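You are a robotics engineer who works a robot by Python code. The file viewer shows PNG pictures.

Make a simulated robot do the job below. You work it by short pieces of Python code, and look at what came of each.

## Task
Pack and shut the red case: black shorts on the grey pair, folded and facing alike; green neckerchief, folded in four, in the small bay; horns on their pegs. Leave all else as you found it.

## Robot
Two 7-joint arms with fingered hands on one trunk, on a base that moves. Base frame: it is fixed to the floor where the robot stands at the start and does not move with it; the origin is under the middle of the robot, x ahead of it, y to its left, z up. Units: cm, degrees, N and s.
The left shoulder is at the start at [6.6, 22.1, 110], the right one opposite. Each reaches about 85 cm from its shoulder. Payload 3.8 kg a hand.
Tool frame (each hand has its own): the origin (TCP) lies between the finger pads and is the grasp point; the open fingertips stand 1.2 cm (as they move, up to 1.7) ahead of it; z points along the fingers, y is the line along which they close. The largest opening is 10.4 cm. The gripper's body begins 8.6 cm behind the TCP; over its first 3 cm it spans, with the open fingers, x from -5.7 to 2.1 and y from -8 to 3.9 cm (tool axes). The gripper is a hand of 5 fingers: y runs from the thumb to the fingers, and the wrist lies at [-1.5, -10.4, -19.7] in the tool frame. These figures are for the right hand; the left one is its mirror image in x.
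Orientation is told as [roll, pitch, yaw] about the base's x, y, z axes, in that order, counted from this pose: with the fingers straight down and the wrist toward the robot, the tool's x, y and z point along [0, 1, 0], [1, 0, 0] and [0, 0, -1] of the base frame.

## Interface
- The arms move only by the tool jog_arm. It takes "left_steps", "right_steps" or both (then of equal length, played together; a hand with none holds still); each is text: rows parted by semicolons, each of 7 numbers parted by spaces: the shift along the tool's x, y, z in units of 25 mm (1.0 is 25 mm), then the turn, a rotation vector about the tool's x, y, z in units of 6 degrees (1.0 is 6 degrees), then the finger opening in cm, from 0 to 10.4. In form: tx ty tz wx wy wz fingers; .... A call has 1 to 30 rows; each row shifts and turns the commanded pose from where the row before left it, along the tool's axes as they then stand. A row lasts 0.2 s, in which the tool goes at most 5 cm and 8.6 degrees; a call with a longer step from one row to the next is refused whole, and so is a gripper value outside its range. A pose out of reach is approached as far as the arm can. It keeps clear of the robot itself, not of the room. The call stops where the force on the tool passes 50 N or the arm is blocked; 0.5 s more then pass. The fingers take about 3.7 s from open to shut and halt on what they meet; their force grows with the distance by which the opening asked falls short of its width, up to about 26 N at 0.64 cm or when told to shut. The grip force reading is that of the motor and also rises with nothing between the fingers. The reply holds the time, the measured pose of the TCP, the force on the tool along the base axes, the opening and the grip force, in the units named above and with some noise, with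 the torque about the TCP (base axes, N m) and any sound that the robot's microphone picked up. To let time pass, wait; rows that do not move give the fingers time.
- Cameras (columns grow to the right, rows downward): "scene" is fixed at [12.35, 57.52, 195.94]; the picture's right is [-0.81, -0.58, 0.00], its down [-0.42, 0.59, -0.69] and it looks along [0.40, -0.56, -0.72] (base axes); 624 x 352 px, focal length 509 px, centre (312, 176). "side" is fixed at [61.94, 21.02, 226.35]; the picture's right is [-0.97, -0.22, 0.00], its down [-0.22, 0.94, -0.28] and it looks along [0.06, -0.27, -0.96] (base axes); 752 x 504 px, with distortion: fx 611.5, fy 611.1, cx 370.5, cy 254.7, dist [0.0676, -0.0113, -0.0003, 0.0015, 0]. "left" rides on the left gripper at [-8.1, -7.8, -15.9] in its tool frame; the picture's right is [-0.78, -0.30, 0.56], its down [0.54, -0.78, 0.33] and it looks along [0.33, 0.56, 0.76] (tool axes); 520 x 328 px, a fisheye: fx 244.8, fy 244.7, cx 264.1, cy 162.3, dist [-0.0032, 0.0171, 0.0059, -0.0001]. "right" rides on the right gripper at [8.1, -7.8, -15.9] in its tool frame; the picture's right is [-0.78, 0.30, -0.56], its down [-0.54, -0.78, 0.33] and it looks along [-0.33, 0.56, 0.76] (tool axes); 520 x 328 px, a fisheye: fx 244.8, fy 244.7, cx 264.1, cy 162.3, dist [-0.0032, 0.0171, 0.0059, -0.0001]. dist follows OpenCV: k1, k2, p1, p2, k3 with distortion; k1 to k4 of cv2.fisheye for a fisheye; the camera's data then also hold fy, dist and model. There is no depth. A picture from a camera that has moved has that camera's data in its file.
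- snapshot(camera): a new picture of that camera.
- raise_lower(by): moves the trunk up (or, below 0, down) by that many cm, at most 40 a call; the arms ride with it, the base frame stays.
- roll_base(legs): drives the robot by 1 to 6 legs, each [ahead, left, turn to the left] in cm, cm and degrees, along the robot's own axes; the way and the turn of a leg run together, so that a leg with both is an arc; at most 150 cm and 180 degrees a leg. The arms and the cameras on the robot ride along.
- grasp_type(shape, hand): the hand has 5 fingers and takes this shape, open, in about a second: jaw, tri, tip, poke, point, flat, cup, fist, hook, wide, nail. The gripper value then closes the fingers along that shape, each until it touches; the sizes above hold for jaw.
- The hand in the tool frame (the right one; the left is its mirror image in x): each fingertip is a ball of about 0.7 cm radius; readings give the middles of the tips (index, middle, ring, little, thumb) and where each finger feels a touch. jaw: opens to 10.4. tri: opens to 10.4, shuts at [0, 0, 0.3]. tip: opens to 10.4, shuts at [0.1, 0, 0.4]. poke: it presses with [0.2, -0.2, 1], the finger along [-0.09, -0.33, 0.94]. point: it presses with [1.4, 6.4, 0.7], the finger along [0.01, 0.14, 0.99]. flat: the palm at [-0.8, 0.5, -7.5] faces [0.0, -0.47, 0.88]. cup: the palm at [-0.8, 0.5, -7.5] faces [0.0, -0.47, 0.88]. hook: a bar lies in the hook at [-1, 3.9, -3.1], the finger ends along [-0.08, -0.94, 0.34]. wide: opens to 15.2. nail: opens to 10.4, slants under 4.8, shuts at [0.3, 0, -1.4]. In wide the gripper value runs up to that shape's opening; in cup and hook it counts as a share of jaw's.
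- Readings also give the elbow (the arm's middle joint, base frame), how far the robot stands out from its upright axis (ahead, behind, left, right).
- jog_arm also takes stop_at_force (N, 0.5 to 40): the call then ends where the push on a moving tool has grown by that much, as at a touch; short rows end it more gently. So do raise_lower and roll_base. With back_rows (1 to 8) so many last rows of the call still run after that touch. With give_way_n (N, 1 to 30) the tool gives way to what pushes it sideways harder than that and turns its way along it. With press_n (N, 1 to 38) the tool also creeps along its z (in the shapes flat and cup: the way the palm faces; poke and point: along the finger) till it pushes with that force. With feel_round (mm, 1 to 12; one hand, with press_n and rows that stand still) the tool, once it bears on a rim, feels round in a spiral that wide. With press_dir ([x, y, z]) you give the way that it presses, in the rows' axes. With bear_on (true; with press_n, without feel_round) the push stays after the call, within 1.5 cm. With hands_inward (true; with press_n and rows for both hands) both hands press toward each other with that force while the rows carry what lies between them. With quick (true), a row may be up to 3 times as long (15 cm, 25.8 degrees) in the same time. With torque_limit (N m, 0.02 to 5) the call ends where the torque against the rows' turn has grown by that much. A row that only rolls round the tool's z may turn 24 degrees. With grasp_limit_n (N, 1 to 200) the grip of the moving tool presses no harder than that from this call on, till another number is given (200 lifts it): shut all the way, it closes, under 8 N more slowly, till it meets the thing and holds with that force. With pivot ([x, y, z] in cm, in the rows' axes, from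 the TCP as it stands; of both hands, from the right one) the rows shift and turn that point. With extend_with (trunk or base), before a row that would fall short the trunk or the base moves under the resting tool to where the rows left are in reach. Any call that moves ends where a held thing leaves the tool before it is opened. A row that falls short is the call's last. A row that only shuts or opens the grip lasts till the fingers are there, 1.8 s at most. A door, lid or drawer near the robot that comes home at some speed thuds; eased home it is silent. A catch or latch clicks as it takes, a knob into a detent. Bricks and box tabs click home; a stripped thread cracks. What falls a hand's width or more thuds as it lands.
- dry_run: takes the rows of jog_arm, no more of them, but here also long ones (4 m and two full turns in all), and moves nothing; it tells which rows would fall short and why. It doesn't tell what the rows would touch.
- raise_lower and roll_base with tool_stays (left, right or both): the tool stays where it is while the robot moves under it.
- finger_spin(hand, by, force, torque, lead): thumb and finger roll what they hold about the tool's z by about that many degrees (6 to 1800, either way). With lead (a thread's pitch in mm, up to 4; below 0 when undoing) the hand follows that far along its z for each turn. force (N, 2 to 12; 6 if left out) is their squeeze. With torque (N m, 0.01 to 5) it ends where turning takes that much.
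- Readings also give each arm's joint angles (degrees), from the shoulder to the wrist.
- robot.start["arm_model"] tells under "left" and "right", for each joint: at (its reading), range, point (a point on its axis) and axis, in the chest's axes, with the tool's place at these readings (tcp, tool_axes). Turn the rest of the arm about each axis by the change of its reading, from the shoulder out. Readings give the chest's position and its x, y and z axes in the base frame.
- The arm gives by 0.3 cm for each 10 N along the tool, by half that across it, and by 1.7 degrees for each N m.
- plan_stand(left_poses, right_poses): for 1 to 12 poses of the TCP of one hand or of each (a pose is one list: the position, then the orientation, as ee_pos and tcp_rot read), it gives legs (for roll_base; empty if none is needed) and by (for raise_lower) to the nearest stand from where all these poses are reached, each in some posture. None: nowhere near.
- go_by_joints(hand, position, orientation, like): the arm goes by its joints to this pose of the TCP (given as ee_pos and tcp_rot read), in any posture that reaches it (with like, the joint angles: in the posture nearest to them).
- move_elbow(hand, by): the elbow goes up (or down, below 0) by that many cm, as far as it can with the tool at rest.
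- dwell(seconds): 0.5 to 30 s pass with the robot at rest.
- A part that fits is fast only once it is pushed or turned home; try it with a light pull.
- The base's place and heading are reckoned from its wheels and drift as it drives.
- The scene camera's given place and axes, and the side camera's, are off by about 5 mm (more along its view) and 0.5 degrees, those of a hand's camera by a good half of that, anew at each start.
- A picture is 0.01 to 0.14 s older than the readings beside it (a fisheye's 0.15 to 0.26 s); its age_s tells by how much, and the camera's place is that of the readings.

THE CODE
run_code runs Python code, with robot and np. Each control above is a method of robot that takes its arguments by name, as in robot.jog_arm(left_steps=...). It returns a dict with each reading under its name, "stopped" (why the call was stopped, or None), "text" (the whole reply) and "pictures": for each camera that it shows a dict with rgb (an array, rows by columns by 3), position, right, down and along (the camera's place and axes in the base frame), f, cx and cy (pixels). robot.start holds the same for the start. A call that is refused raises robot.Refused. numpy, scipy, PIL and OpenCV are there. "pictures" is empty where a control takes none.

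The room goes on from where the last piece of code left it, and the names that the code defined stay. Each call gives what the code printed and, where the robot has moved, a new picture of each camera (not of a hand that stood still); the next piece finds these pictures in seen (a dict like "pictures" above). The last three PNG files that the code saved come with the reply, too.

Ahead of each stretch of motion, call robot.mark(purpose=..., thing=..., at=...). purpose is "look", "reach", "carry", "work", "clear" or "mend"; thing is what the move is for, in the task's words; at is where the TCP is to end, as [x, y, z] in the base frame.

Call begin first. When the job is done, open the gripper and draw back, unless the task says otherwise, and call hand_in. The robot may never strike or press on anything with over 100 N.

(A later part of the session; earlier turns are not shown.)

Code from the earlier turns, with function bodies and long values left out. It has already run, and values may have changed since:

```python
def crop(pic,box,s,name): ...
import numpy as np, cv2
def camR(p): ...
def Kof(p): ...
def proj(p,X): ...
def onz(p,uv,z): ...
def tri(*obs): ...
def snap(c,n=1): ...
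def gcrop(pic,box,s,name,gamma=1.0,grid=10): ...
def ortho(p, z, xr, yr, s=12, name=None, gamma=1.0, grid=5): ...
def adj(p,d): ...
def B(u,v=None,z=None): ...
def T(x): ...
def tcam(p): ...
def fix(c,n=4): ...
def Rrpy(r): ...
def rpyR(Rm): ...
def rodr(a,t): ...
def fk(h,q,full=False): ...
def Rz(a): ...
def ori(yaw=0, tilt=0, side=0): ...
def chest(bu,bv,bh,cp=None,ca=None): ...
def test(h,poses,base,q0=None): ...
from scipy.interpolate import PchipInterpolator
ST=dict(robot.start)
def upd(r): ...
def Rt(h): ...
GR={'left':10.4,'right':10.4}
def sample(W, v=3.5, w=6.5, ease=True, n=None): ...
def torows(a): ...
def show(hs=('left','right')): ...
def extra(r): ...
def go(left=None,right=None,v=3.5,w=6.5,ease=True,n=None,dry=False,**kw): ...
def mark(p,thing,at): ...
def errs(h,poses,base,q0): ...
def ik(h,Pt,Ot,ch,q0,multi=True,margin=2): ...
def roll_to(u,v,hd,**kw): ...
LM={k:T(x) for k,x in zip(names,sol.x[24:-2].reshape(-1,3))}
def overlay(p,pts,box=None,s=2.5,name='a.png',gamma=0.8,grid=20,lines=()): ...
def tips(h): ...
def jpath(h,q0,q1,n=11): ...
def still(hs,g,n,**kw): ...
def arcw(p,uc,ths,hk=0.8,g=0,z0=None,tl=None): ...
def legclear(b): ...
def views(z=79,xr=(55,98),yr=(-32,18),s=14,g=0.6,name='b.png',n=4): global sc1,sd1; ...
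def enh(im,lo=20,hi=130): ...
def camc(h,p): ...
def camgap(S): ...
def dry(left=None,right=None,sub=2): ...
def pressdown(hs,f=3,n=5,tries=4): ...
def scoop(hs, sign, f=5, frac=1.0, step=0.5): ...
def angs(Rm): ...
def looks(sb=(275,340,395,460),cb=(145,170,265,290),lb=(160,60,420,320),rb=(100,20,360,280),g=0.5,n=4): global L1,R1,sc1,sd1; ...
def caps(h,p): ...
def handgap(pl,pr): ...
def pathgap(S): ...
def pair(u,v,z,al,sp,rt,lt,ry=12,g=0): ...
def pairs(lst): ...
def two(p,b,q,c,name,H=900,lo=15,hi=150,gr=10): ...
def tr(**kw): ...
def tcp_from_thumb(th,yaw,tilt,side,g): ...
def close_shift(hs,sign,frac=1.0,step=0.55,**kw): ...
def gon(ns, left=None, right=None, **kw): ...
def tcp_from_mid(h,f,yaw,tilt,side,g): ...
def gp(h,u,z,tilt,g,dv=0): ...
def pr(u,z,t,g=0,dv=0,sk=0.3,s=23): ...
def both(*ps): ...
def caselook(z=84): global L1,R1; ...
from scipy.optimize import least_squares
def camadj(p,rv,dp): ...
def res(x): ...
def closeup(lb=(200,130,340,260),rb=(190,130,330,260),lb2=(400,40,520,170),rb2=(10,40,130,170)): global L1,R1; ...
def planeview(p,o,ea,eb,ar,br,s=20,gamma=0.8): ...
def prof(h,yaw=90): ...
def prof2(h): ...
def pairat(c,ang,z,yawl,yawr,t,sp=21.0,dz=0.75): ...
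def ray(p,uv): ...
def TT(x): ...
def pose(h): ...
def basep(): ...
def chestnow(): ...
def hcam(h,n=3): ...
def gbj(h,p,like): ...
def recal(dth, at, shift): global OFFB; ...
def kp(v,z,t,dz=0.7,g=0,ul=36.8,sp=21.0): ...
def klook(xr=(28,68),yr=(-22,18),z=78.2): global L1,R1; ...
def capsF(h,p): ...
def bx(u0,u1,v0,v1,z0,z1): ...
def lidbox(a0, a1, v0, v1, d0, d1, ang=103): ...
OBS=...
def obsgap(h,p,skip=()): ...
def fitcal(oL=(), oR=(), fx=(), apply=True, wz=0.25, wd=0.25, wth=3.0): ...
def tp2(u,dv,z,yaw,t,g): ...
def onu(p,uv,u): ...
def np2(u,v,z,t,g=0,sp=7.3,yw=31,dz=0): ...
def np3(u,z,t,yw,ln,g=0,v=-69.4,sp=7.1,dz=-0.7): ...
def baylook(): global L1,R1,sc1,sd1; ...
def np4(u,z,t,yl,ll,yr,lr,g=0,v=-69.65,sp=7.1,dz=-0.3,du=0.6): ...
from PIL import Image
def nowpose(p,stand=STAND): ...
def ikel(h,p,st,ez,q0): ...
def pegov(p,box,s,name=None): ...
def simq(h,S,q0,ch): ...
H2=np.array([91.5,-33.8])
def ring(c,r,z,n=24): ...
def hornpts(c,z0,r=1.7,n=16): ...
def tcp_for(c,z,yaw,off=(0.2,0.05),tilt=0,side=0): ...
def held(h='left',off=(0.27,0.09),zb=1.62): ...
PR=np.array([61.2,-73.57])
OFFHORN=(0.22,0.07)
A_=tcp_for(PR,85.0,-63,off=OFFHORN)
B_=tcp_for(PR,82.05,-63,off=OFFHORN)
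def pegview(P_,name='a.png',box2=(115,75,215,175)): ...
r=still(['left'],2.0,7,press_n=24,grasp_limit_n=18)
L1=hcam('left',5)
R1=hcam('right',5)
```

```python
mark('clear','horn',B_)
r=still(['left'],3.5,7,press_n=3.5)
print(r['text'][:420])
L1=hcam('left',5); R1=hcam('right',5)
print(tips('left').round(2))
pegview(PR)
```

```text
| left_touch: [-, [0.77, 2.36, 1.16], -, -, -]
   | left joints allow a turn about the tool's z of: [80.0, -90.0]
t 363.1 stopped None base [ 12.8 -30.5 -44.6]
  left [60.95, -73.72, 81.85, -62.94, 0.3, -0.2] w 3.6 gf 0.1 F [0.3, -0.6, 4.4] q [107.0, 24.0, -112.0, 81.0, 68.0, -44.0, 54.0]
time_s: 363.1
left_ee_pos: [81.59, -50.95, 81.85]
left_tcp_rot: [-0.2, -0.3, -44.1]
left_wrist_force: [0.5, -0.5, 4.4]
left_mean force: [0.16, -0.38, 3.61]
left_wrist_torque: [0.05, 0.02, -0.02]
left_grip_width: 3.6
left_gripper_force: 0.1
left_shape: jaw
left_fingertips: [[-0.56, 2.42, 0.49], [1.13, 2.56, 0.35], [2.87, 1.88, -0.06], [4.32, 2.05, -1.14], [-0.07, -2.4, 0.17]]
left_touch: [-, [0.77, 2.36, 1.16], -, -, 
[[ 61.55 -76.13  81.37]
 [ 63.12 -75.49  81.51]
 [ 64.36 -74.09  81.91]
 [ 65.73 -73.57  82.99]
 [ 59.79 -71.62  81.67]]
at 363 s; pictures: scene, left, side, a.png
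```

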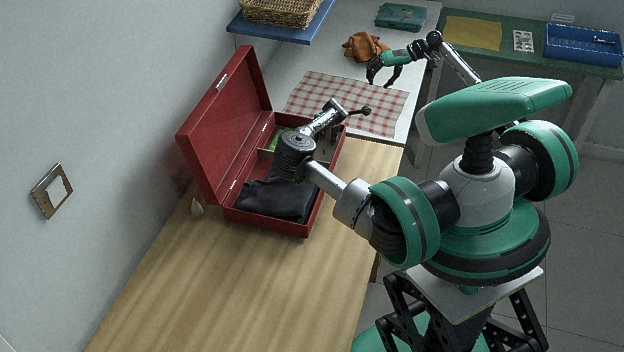

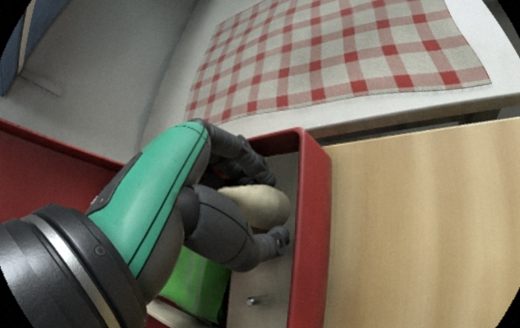

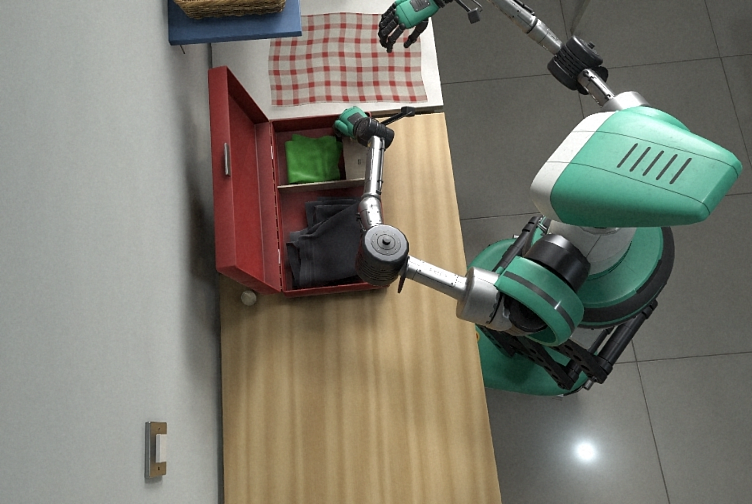

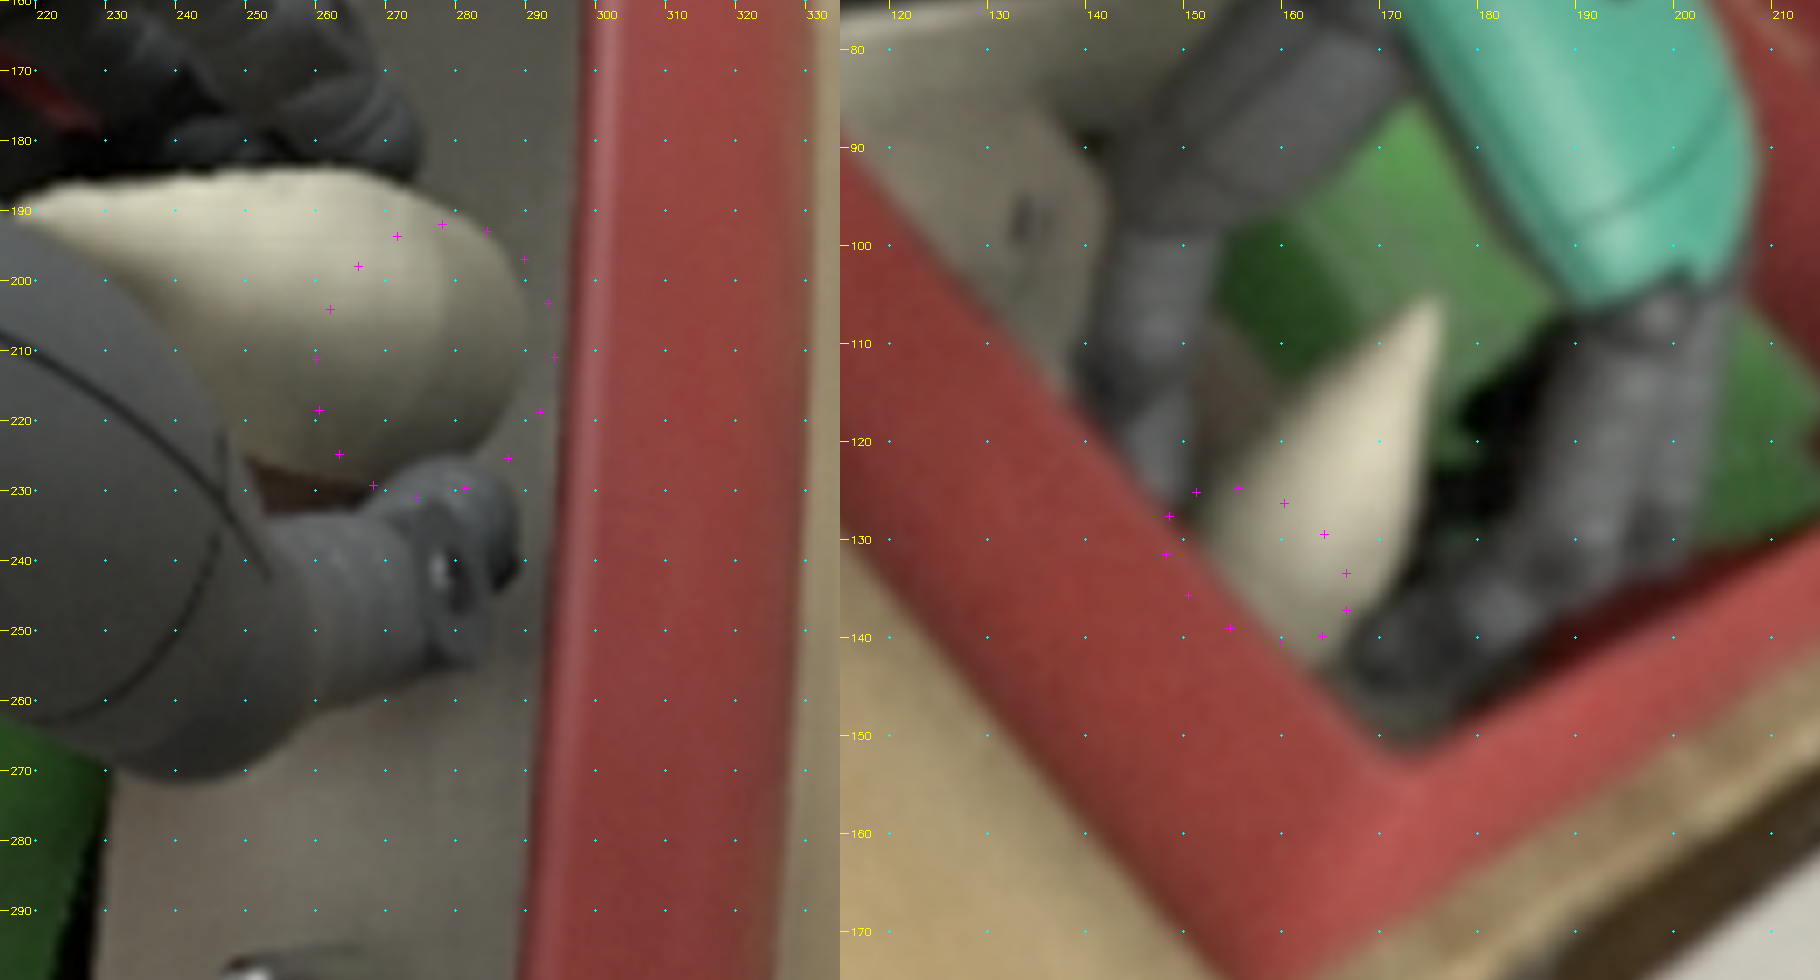

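```python
sd1=fix('side',8); sc1=fix('scene',8)
two(sd1,(228,275,298,325),sc1,(175,185,225,235),'a.png',H=700,lo=20,hi=200)
print(proj(sd1,[*H2,79.7]),proj(sc1,[*H2,84.2]),proj(sd1,LM['case rim far left']),proj(sc1,LM['case rim far left']))
def horngap(p,c,z0=77.75):
    best=(99,)
    for n,A,r in capsF('left',p):
        if n in('cam','wr','flg'): continue
        d=np.linalg.norm(A[:,:2]-c,axis=1); h=A[:,2]-z0
        prof=np.array([[1.7,0],[1.7,1.9],[0.15,6.4]])
        P2=np.c_[d,h]; dm=np.full(len(A),99.)
        for a,b in zip(prof[:-1],prof[1:]):
            t=np.clip(((P2-a)@(b-a))/((b-a)@(b-a)),0,1); dm=np.minimum(dm,np.linalg.norm(P2-a-t[:,None]*(b-a),axis=1))
        ins=(h>0)&(h<6.4)&(d<np.interp(h,[0,1.9,6.4],[1.7,1.7,0.15])); dm[ins]*=-1
        if dm.min()-r<best[0]: best=(round(float(dm.min()-r),2),n)
    return best
def gapd(p,keys):
    o={}
    for k in keys:
        c,Rm,hs=OBS[k]; o[k]=min((round(float(np.linalg.norm(np.maximum(np.abs((A-c)@Rm)-hs,0),axis=1).min()-r),1),n) for n,A,r in capsF('left',p))
    return o
def tcp_grip(c,zc,yaw,tilt,side):
    o=ori(yaw,tilt,side); return list(np.array([c[0],c[1],zc])-o@np.array([0.25,0.07,0.35]))+[yaw,tilt,side]
bp=basep(); ch=chest(*bp)
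for yaw in (-50,-60,-70,-80):
    for tilt,side in ((0,0),(0,-5),(5,-5),(8,-6),(8,-9)):
        p=tcp_grip(H2,78.95,yaw,tilt,side)+[4.4]; g=gapd(p,('lidL','lidT','wall'))
        q,e,el,wr=ik('left',p[:3],ori(*p[3:6]),ch,[60,56,-30,45,94,-74,-63])
        print(yaw,tilt,side,g,round(e,2),q[3].round(0))
```

```text
[247.43162701 297.10983565] [193.77188741 197.78450843] [281.46675615 292.03584316] [220.82508349 206.12640219]
-50 0 0 {'lidL': (-0.7, 'palm'), 'lidT': (-0.7, 'palm'), 'wall': (1.3, 'lit')} 0.0 70.0
-50 0 -5 {'lidL': (0.2, 'palm'), 'lidT': (0.2, 'palm'), 'wall': (0.9, 'lit')} 0.0 66.0
-50 5 -5 {'lidL': (0.3, 'palm'), 'lidT': (0.3, 'palm'), 'wall': (1.3, 'lit')} 0.0 69.0
-50 8 -6 {'lidL': (0.5, 'palm'), 'lidT': (0.5, 'palm'), 'wall': (1.4, 'lit')} 0.0 70.0
-50 8 -9 {'lidL': (1.0, 'palm'), 'lidT': (1.0, 'palm'), 'wall': (1.1, 'lit')} 0.0 67.0
-60 0 0 {'lidL': (-0.4, 'palm'), 'lidT': (-0.4, 'palm'), 'wall': (1.5, 'lit')} 0.0 65.0
-60 0 -5 {'lidL': (0.5, 'palm'), 'lidT': (0.5, 'palm'), 'wall': (1.0, 'lit')} 0.0 58.0
-60 5 -5 {'lidL': (0.7, 'palm'), 'lidT': (0.7, 'palm'), 'wall': (1.3, 'lit')} 0.0 62.0
-60 8 -6 {'lidL': (0.9, 'palm'), 'lidT': (0.9, 'palm'), 'wall': (1.4, 'lit')} 0.0 62.0
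-60 8 -9 {'lidL': (1.4, 'palm'), 'lidT': (1.4, 'palm'), 'wall': (1.1, 'lit')} 0.0 58.0
-70 0 0 {'lidL': (-0.1, 'palm'), 'lidT': (-0.1, 'palm'), 'wall': (1.8, 'lit')} 0.0 57.0
-70 0 -5 {'lidL': (0.9, 'palm'), 'lidT': (0.9, 'palm'), 'wall': (1.3, 'knu')} 0.0 49.0
-70 5 -5 {'lidL': (1.0, 'palm'), 'lidT': (1.0, 'palm'), 'wall': (1.5, 'knu')} 0.0 52.0
-70 8 -6 {'lidL': (1.2, 'palm'), 'lidT': (1.2, 'palm'), 'wall': (1.5, 'lit')} 0.0 51.0
-70 8 -9 {'lidL': (1.7, 'palm'), 'lidT': (1.7, 'palm'), 'wall': (1.2, 'knu')} 0.0 45.0
-80 0 0 {'lidL': (0.2, 'palm'), 'lidT': (0.2, 'palm'), 'wall': (2.2, 'knu')} 0.0 48.0
-80 0 -5 {'lidL': (1.1, 'palm'), 'lidT': (1.1, 'palm'), 'wall': (1.5, 'knu')} 0.0 37.0
-80 5 -5 {'lidL': (1.2, 'palm'), 'lidT': (1.2, 'palm'), 'wall': (1.6, 'knu')} 0.0 38.0
-80 8 -6 {'lidL': (1.4, 'palm'), 'lidT': (1.4, 'palm'), 'wall': (1.6, 'knu')} 0.0 36.0
-80 8 -9 {'lidL': (1.9, 'palm'), 'lidT': (1.9, 'palm'), 'wall': (0.8, 'wr')} 0.0 24.0
at 363 s; pictures: a.png
```

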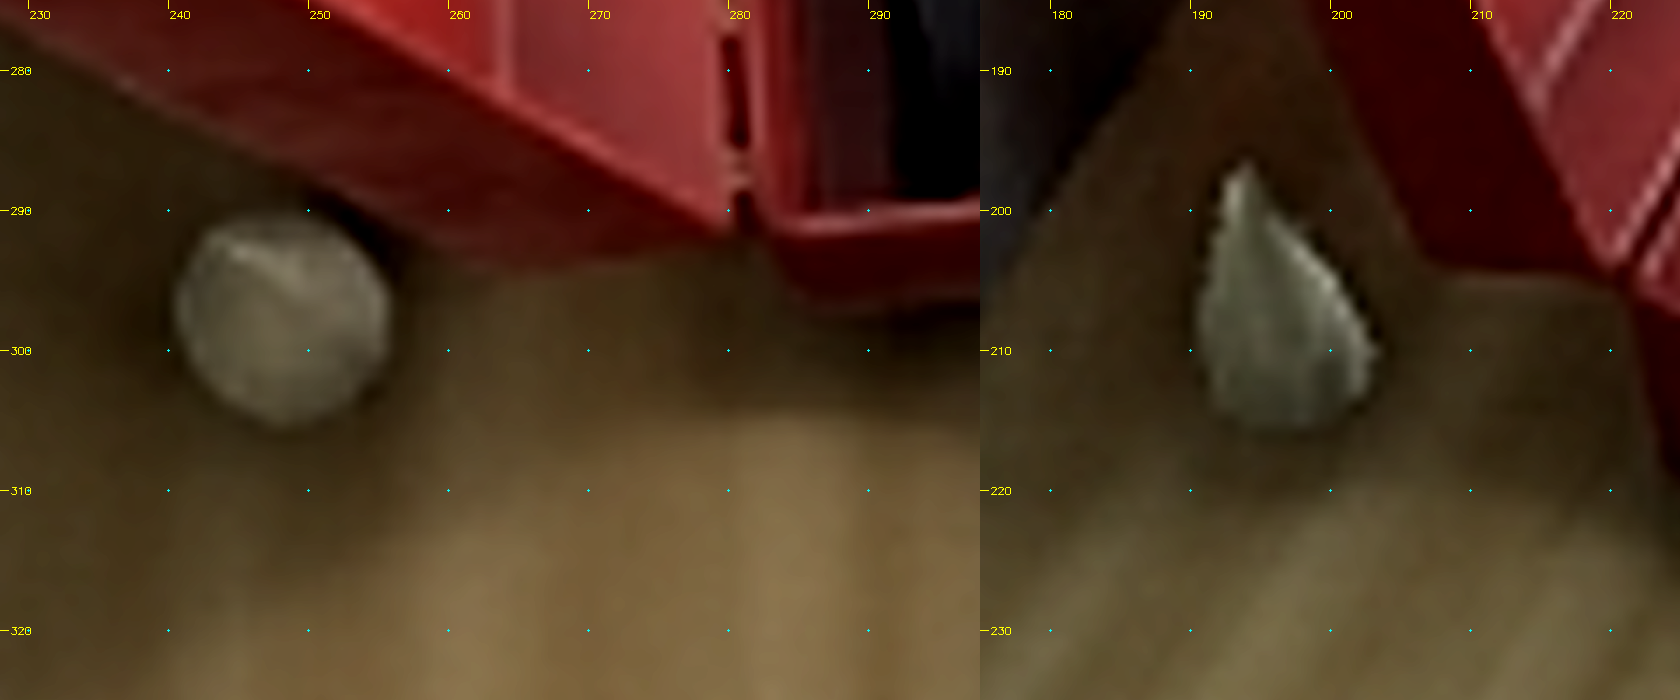

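```python
from scipy.optimize import minimize
prof=np.array([[1.7,0],[1.7,1.9],[0.15,6.4]])
def allgaps(p,c,z0=77.75,keys=('lidL','lidT','wall','lw','back')):
    cs=capsF('left',p); A=np.vstack([a for n,a,r in cs]); rr=np.concatenate([[r]*len(a) for n,a,r in cs]); o=[]
    for k in keys:
        cc,Rm,hs=OBS[k]; o.append((np.linalg.norm(np.maximum(np.abs((A-cc)@Rm)-hs,0),axis=1)-rr).min())
    d=np.linalg.norm(A[:,:2]-c,axis=1); h=A[:,2]-z0; P2=np.c_[d,h]; dm=np.full(len(A),99.)
    for a,b in zip(prof[:-1],prof[1:]):
        t=np.clip(((P2-a)@(b-a))/((b-a)@(b-a)),0,1); dm=np.minimum(dm,np.linalg.norm(P2-a-t[:,None]*(b-a),axis=1))
    ins=(h>0)&(h<6.4)&(d<np.interp(h,[0,1.9,6.4],[1.7,1.7,0.15])); dm[ins]*=-1
    o.append((dm-rr).min()); o.append((A[:,2]-rr).min()-z0+0.9)
    return np.array(o)
def planapp(c,G2,x0,start):
    sc=np.array([1,1,1,0.15,0.15,0.2,0.7])
    def path(x):
        a=np.vstack([start,x.reshape(-1,7)/sc,G2]); return a,PchipInterpolator(np.arange(len(a)),a)(np.linspace(0,len(a)-1,5*(len(a)-1)+1))
    def f(x):
        a,S=path(x); g=np.array([allgaps(p,c) for p in S])
        return np.r_[np.maximum(1.35-g,0).ravel()*3,(np.diff(a*sc,axis=0)).ravel()*0.10,(np.diff(a*sc,2,axis=0)).ravel()*0.08]
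    s=least_squares(f,(np.array(x0)*sc).ravel(),max_nfev=25,diff_step=1e-4)
    return path(s.x)
G2=tcp_grip(H2,78.95,-66,6,-6)+[5.2]
st_=[90,-25,87,-66,16,-6,6]
a,S=planapp(H2,G2,[[91.5,-30,85.5,-66,16,-6,6],[92,-33,83.5,-66,12,-6,6]],st_)
print(a.round(1)); print(np.array([allgaps(p,H2) for p in S]).round(1))
print(errs('left',a,basep(),[60,56,-30,45,94,-74,-63]))
```

```text
[[ 90.  -25.   87.  -66.   16.   -6.    6. ]
 [ 90.6 -29.9  86.  -73.7  15.2  -9.4   6.4]
 [ 90.8 -32.4  84.9 -74.8  20.3 -14.9   7.1]
 [ 91.3 -33.8  79.3 -66.    6.   -6.    5.2]]
[[ 4.7  4.7  2.8  9.4  9.4  5.4  7.9]
 [ 3.6  3.6  2.6  8.8  8.8  4.3  7.7]
 [ 2.8  2.8  2.5  8.4  8.4  3.4  7.5]
 [ 2.   2.   2.3  8.1  8.1  2.6  7.3]
 [ 1.5  1.5  2.2  8.   8.   2.1  7.1]
 [ 1.3  1.3  2.   8.   8.   1.8  6.9]
 [ 1.4  1.4  1.9  8.   8.   1.6  6.6]
 [ 1.6  1.6  1.7  8.   8.   1.7  6.3]
 [ 1.6  1.6  1.6  7.9  7.9  1.9  6. ]
 [ 1.6  1.6  1.4  7.7  7.7  2.1  5.7]
 [ 1.6  1.6  1.4  7.5  7.5  2.2  5.3]
 [ 1.6  1.6  1.3  7.4  7.4  2.2  4.8]
 [ 1.6  1.6  1.3  7.2  7.2  2.1  4. ]
 [ 1.4  1.4  1.3  7.   7.   1.7  3.1]
 [ 1.3  1.3  1.3  6.8  6.8  1.2  2.1]
 [ 1.   1.   1.3  6.7  6.7 -0.2  0.9]]
0.0(e65,w-63) 0.0(e50,w-78) 0.0(e34,w-83) 0.0(e54,w-66)
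at 363 s; pictures: none, as the robot has not moved
```

```python
p0=pose('left')
WL=[[p0[0],p0[1],85.5,-63,0,0,3.6],[61.3,-73,89.6,-63,0,0,3.9],[63.5,-65,92,-63,2,0,4.4],[70,-45,92,-64,6,-2,5.2],[78.5,-28,90.5,-65,11,-4,5.8],[89.8,-25,87.3,-67,15,-6,6.0]]
GR['left']=3.6
S=sample({'left':WL})
print(min(obsgap('left',p,skip=('table','shelf','pegR')) for p in S['left'][2:]),min(horngap(p,PR,80.65) for p in S['left'][1:]))
o=simq('left',S['left'],ST['left_joint angles'],chest(*basep())); print(o[::3].round(0)); print(o[-1].round(0))
o2=simq('left',PchipInterpolator(np.arange(4),a)(np.linspace(0,3,16)),o[-1][:7],chest(*basep())); print(o2[::5].round(0))
mark('clear','horn',WL[1])
r=gon([3,2],left=WL[:2]) if False else None
```

```text
(1.6, 'idx', 'rw') (0.07, 'th')
[[ 107.   23. -112.   80.   69.  -44.   53.   59.  -32.  111.]
 [ 114.   26. -109.   83.   76.  -50.   47.   60.  -31.  115.]
 [ 120.   46. -110.  103.   73.  -50.   47.   62.  -20.  116.]
 [ 123.   67. -113.  116.   73.  -48.   37.   61.  -10.  114.]
 [ 125.   88. -113.  120.   82.  -48.   17.   56.   -1.  110.]
 [ 126.  106. -112.  117.   96.  -50.  -11.   50.    5.  107.]
 [ 129.  109. -115.  102.  111.  -53.  -34.   49.    5.  106.]
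 [ 133.   92. -131.   71.  140.  -53.  -62.   55.    0.  109.]]
[ 131.   88. -134.   66.  148.  -53.  -68.   56.   -1.  110.]
[[ 131.   88. -134.   66.  149.  -52.  -69.   56.   -1.  110.]
 [ 118.   72. -134.   50.  170.  -60.  -80.   60.   -7.  111.]
 [ 102.   63. -129.   35.  186.  -71.  -86.   61.  -12.  108.]
 [ 115.   65. -141.   55.  169.  -43.  -71.   61.  -11.  111.]]
at 363 s; pictures: none, as the robot has not moved
```

```python
APP=[list(x) for x in a[1:]]
S=dry(left=WL+APP,sub=3)
```

```text
27 rows: every row is in reach
at 363 s; pictures: scene, side
```

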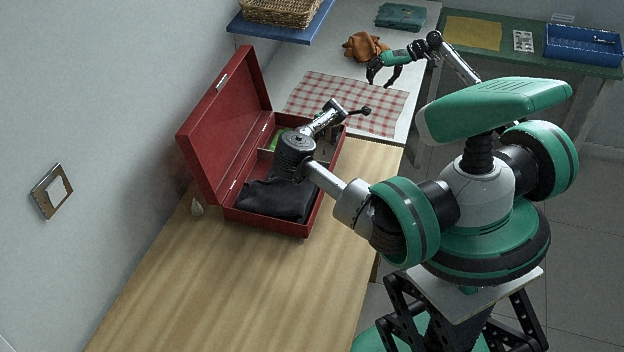

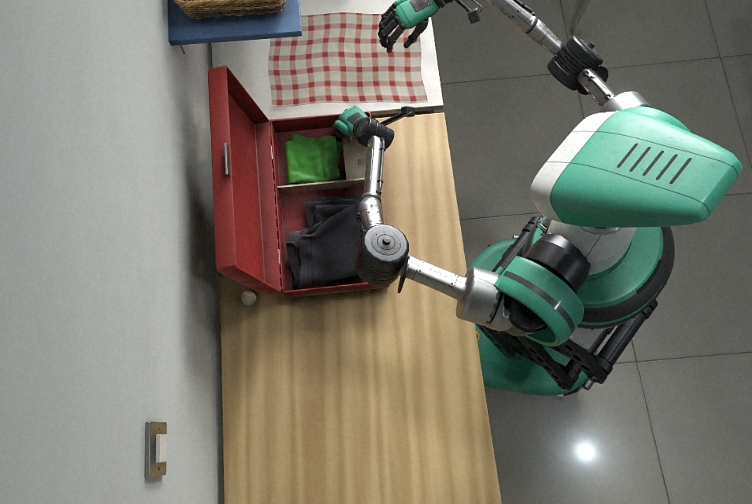

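```python
W1=[[p0[0],p0[1],85.3,-63,0,0,3.6],[61.2,-73.0,90.0,-63,0,0,3.9]]
mark('clear','horn',W1[-1])
r=gon([3,3],left=W1)
Lseat=hcam('left',3); Rseat=hcam('right',3)
mark('reach','horn',WL[-1])
r=go(left=WL[2:],v=3.3)
L1=hcam('left',6); R1=hcam('right',4); sd1=fix('side'); sc1=fix('scene')
pts=[LM[k] for k in LM if k.startswith(('case','div','lid','table','handle','shelf'))]
overlay(L1,pts+hornpts(H2,77.75,n=10),s=3,name='a.png')
a_=gcrop(Lseat,(220,150,360,310),6,None,0.8,20); b_=gcrop(R1,(110,70,210,170),9.6,None,0.8,20); Image.fromarray(np.hstack([a_,b_])).save('b.png')
```

```text
| left joints allow a turn about the tool's z of: [80.0, -100.0]
t 364.9 stopped None base [ 12.8 -30.5 -44.6]
  left [61.2, -72.97, 89.82, -62.94, -0.0, 0.1] w 3.96 gf 0.0 F [0.3, -0.6, 0.2] q [115.0, 27.0, -109.0, 85.0, 76.0, -51.0, 49.0]
   | left joints allow a turn about the tool's z of: [40.0, -190.0]
t 369.4 stopped None base [ 12.8 -30.5 -44.6]
  left [89.84, -24.96, 87.41, -66.84, 14.7, -5.9] w 5.82 gf 0.1 F [0.5, -0.5, 0.4] q [131.0, 91.0, -130.0, 68.0, 143.0, -54.0, -64.0]
at 369 s; pictures: scene, left, side, a.png, b.png
```

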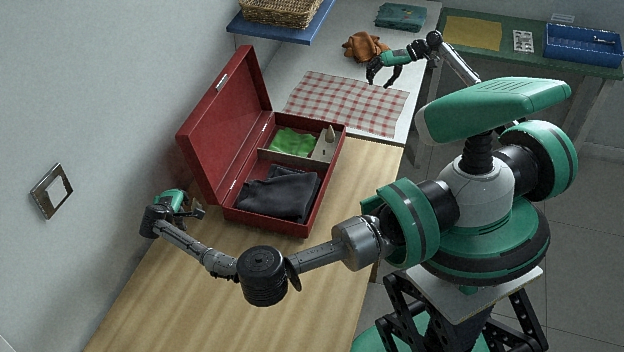

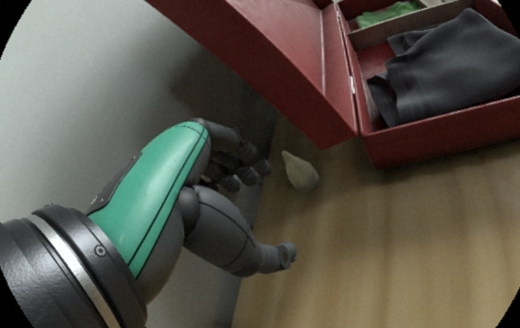

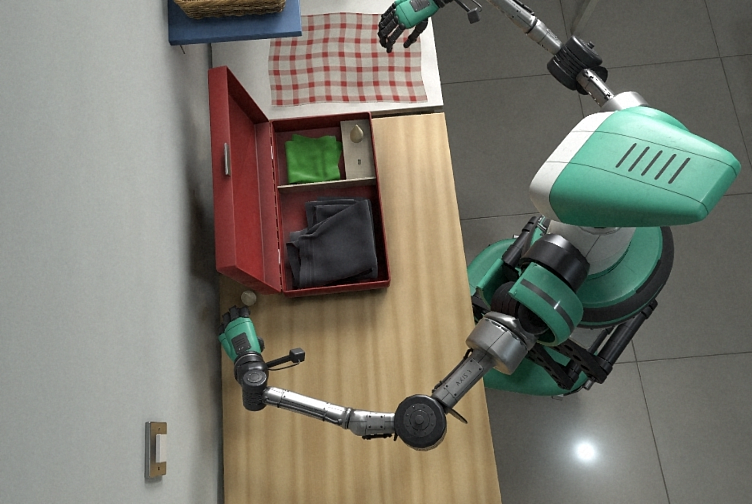

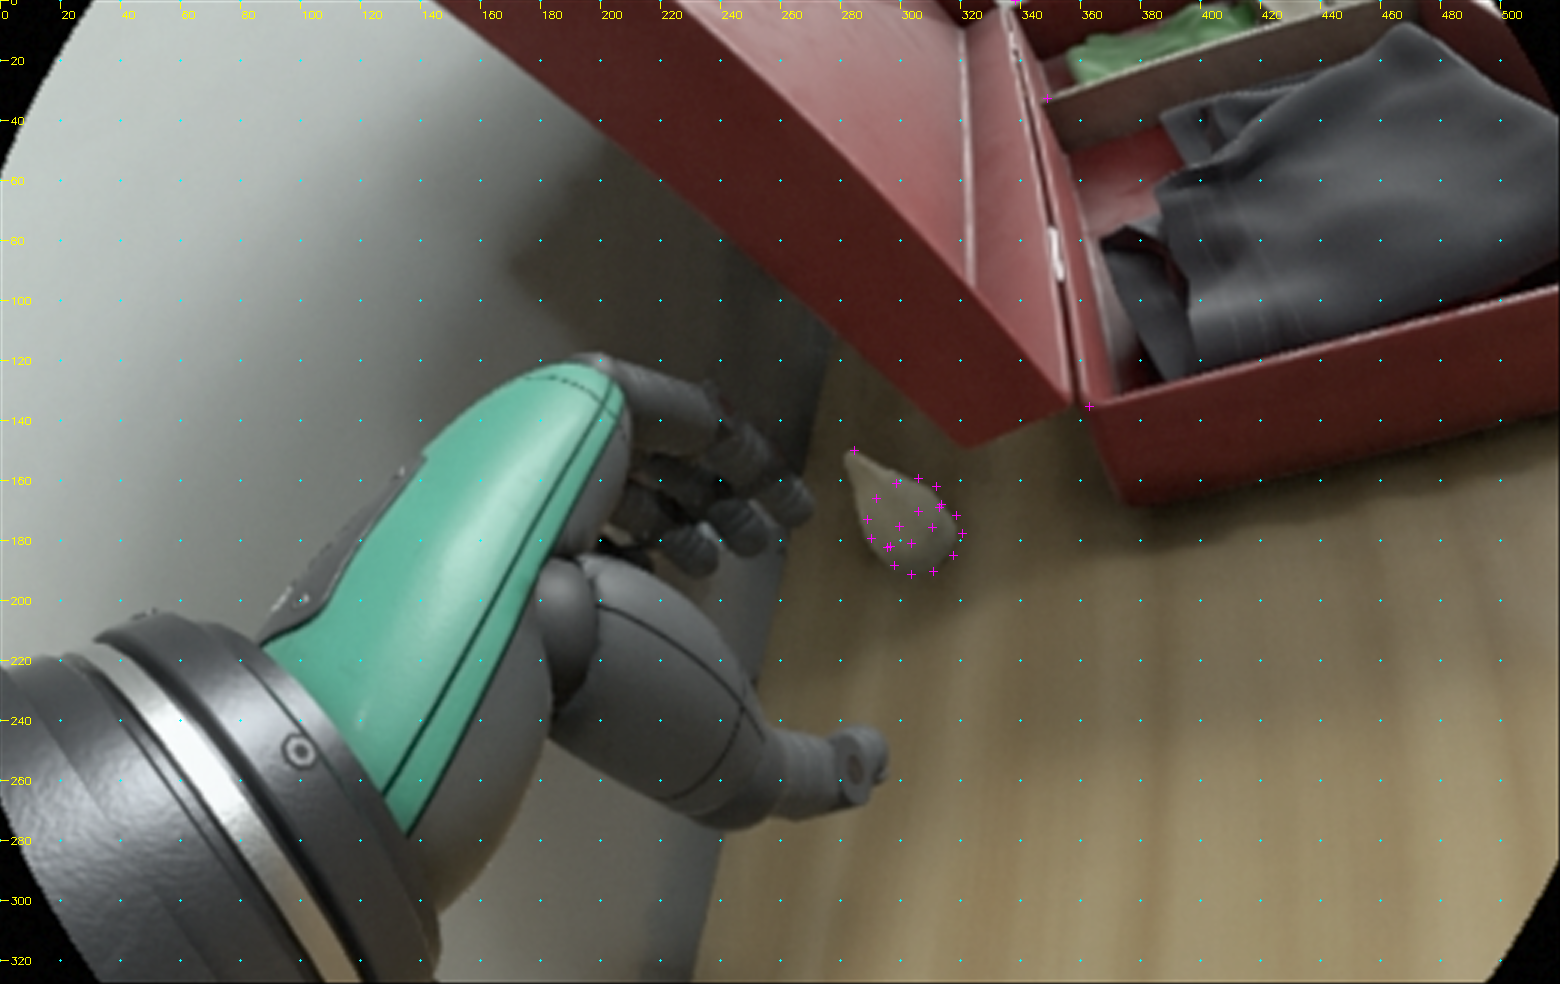

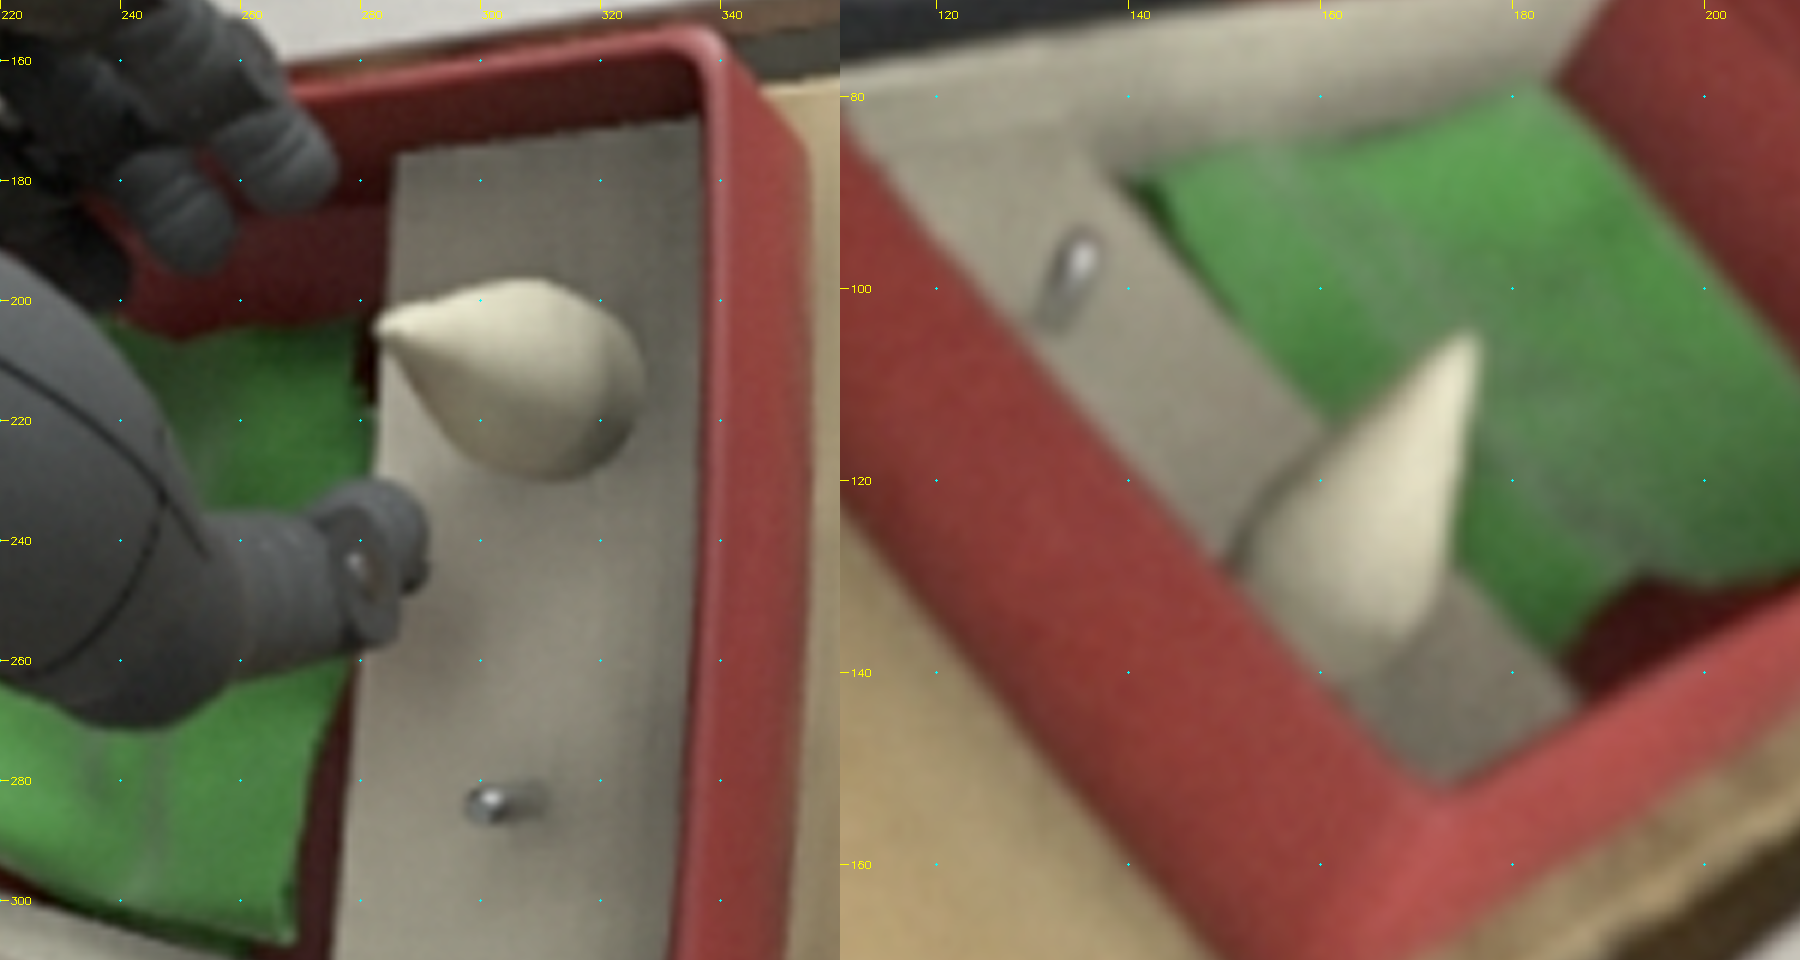

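```python
def onv(p,uv,v):
    d=ray(p,np.array(uv,float)); o=p['position']; return o+d*(v-o[1])/d[1]
for uv in [(322,149),(240,77),(147,0),(357.5,135),(300,72)]: print(uv,onv(L1,uv,-33.35).round(2))
for uv in [(277,112),(250,237),(231,327)]: print('table back edge',onz(L1,uv,77.75).round(1))
print('tip',onz(L1,(283.7,151.5),84.15).round(2))
H2=np.array([91.58,-33.63])
overlay(L1,hornpts(H2,77.75,n=14),(265,135,340,205),12,'a.png',0.6,10);
print(onz(Lseat,(301.5,284.3),82.45),onz(Lseat,(283,205),87.05))
```

```text
(322, 149) [ 87.32 -33.35  83.43]
(240, 77) [ 89.94 -33.35  94.42]
(147, 0) [ 91.91 -33.35 104.27]
(357.5, 135) [ 83.21 -33.35  84.22]
(300, 72) [ 85.22 -33.35  92.69]
table back edge [ 99.2 -50.1  77.8]
table back edge [ 99.  -26.3  77.8]
table back edge [ 98.8 -14.5  77.8]
tip [ 91.61 -33.63  84.15]
[ 61.21410183 -66.22928785  82.45      ] [ 61.47413409 -73.71317116  87.05      ]
at 369 s; pictures: a.png
```

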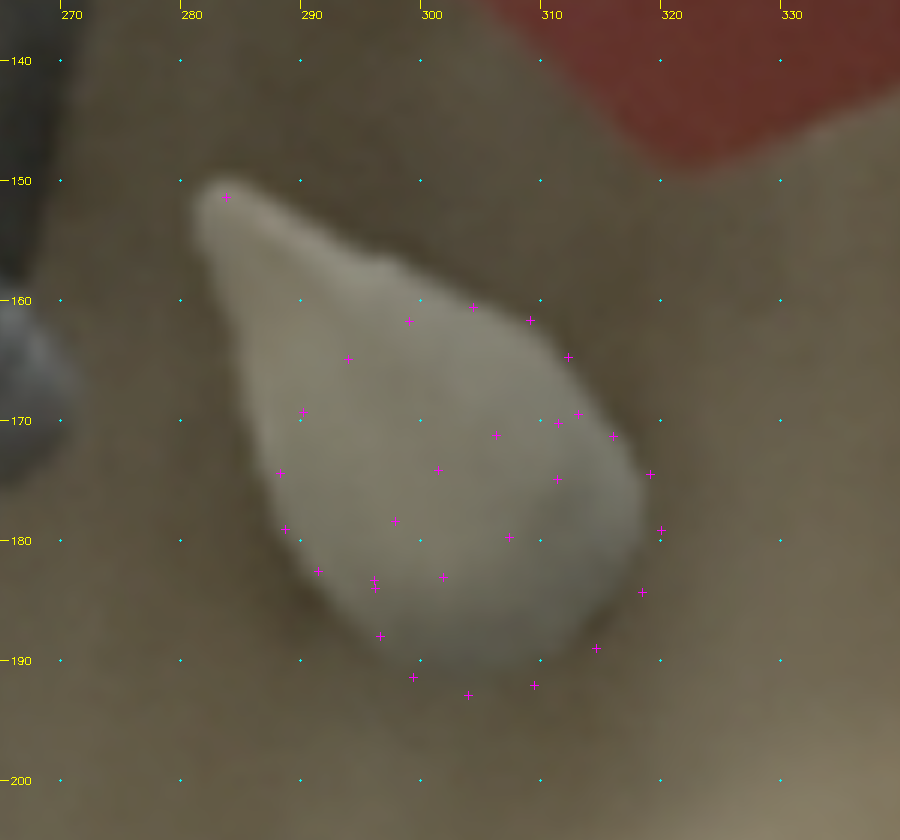

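```python
H2=np.array([91.6,-33.68])
for k in ('lidL','lidT','lidR','lidF','wall'):
    c,Rm,hs=OBS[k]; OBS[k]=(c+[0.2,0,0],Rm,hs)
G2=tcp_grip(H2,79.05,-66,5,-7)+[5.0]
a,S=planapp(H2,G2,[[90.8,-29.9,86,-72,15,-9,6.3],[91,-32.4,84.5,-73,17,-13,6.6]],list(pose('left'))+[6.0])
print(a.round(1)); g=np.array([allgaps(p,H2) for p in S]); print(g[:-1].min(0).round(1),g[-1].round(1))
APP=[list(x) for x in a[1:]]
rows=sample({'left':APP},1.2,2.5)
_=dry(left=APP,sub=5)
```

```text
[[ 89.8 -25.   87.4 -66.8  14.7  -5.9   6. ]
 [ 90.7 -29.7  85.9 -71.6  15.4  -9.1   6.3]
 [ 91.1 -32.3  84.6 -74.9  19.3 -13.    7.3]
 [ 91.4 -33.7  79.4 -66.    5.   -7.    5. ]]
[1.3 1.3 1.3 7.  7.  1.2 2.1] [ 1.1  1.1  1.2  6.8  6.8 -0.1  1. ]
15 rows: every row is in reach
at 369 s; pictures: scene, side
```

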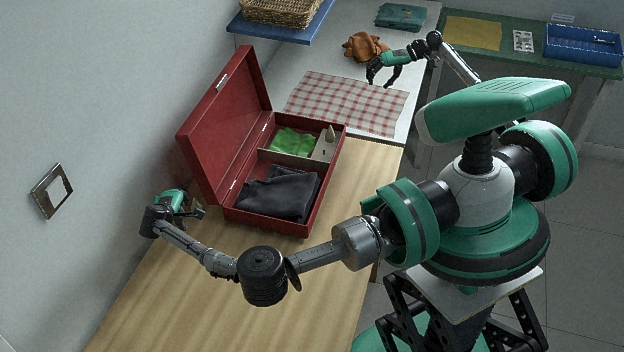

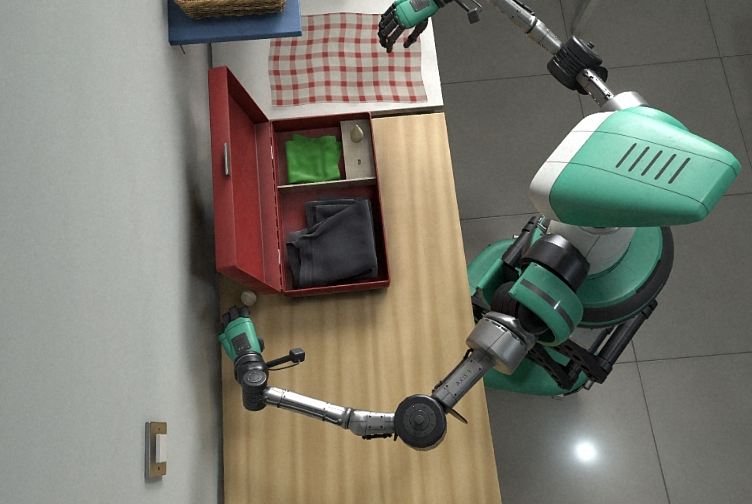

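```python
APP=[[90.8,-29.6,85.9,-69.5,15,-9,6.4],[91.2,-32.3,84.3,-71,15.5,-11.5,6.6],G2[:6]+[6.0]]
S=sample({'left':APP},0.5,1.5)['left']; g=np.array([allgaps(p,H2) for p in S]); print(len(S),g[:-4].min(0).round(1),g[-1].round(1))
if g[:-6].min()>0.8:
    mark('reach','horn',G2)
    r=go(left=APP,v=1.1,w=2.5)
    L1=hcam('left',6)
    overlay(L1,hornpts(H2,77.8)+list(tips('left')),(180,110,340,280),6,'a.png',0.6,10);
```

```text
29 [1.3 1.3 1.2 7.  7.  1.4 2.5] [ 1.1  1.1  1.1  6.8  6.8 -0.1  1. ]
   | left joints allow a turn about the tool's z of: [20.0, -20.0]
t 372.7 stopped None base [ 12.8 -30.5 -44.6]
  left [91.3, -33.73, 79.44, -66.24, 5.2, -7.1] w 5.91 gf 0.1 F [0.5, -0.6, 0.2] q [97.0, 71.0, -108.0, 56.0, 144.0, -47.0, -59.0]
at 373 s; pictures: scene, left, side, a.png
```

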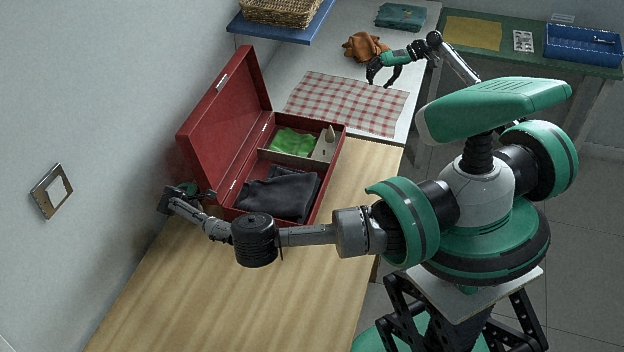

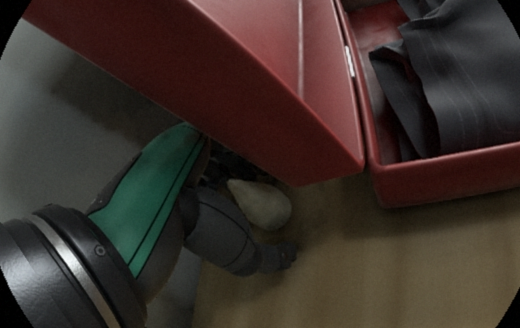

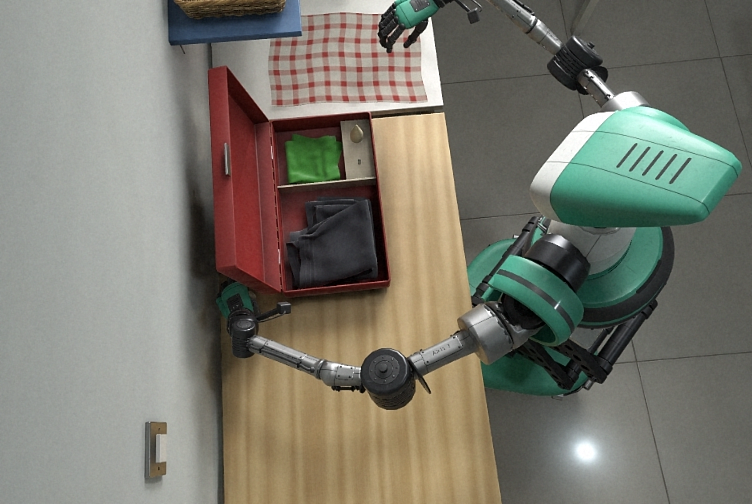

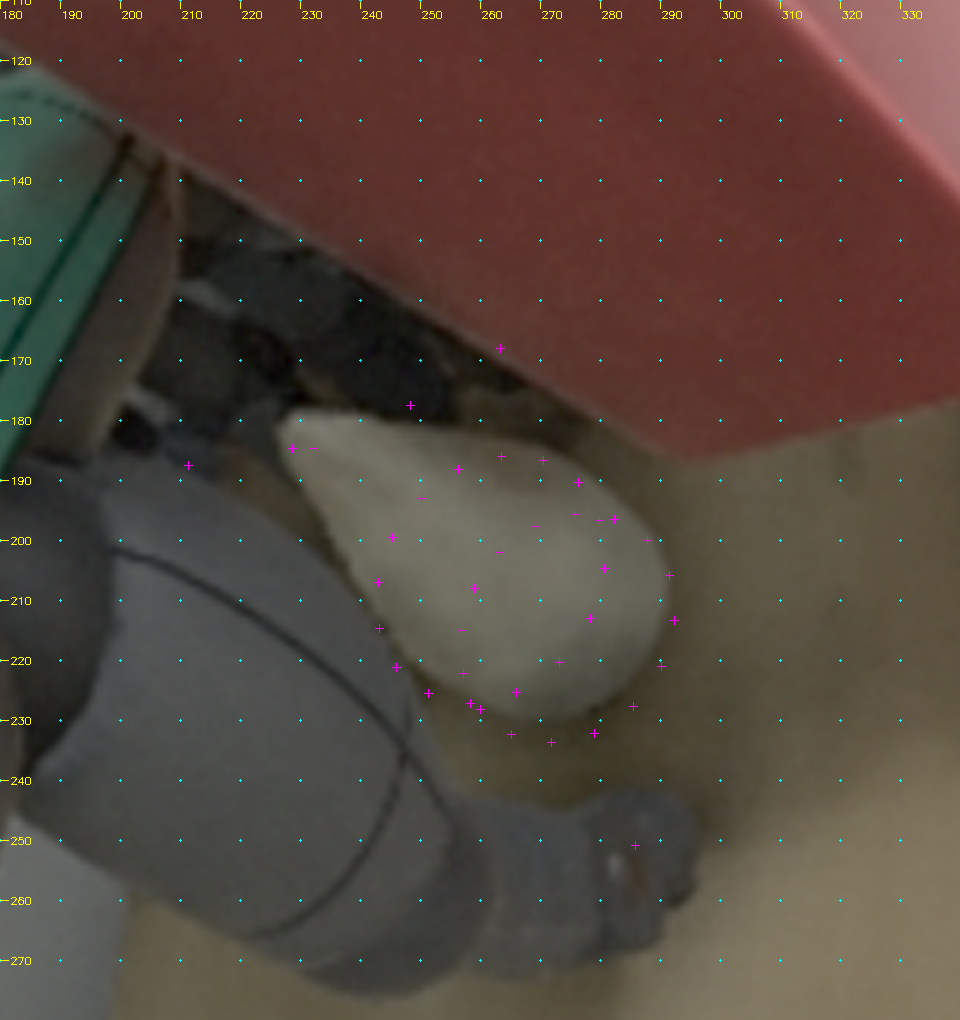

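```python
H2=np.array([91.62,-33.93]); G2=tcp_grip(H2,79.05,-66,5,-7)
mark('reach','horn',G2)
r=gon([3],left=[G2+[4.2]])
r=still(['left'],2.3,2,grasp_limit_n=16)
print(ST['left_fingertips'])
L1=hcam('left',6)
overlay(L1,hornpts(H2,77.8)+list(tips('left')),(200,150,320,270),8,'a.png',0.6,10);
```

```text
| left joints allow a turn about the tool's z of: [20.0, -20.0]
t 373.8 stopped None base [ 12.8 -30.5 -44.6]
  left [91.35, -33.91, 79.4, -65.84, 4.7, -7.0] w 4.32 gf 7.6 F [0.6, -0.7, 0.3] q [97.0, 71.0, -108.0, 56.0, 143.0, -47.0, -58.0]
   | left_touch: [[-0.53, 1.5, 0.35], [1.1, 1.67, 0.42], -, -, [0.04, -1.52, 0.24]]
   | left joints allow a turn about the tool's z of: [20.0, -20.0]
t 375.3 stopped None base [ 12.8 -30.5 -44.6]
  left [91.36, -33.92, 79.37, -65.74, 4.7, -7.0] w 2.49 gf 11.7 F [0.4, -0.6, 0.5] q [97.0, 71.0, -108.0, 56.0, 143.0, -47.0, -58.0]
[[-0.54, 1.82, 0.37], [1.12, 2.15, 0.4], [2.73, 1.43, -0.03], [4.29, 1.64, -1.22], [-0.1, -2.0, 0.32]]
at 375 s; pictures: scene, left, side, a.png
```

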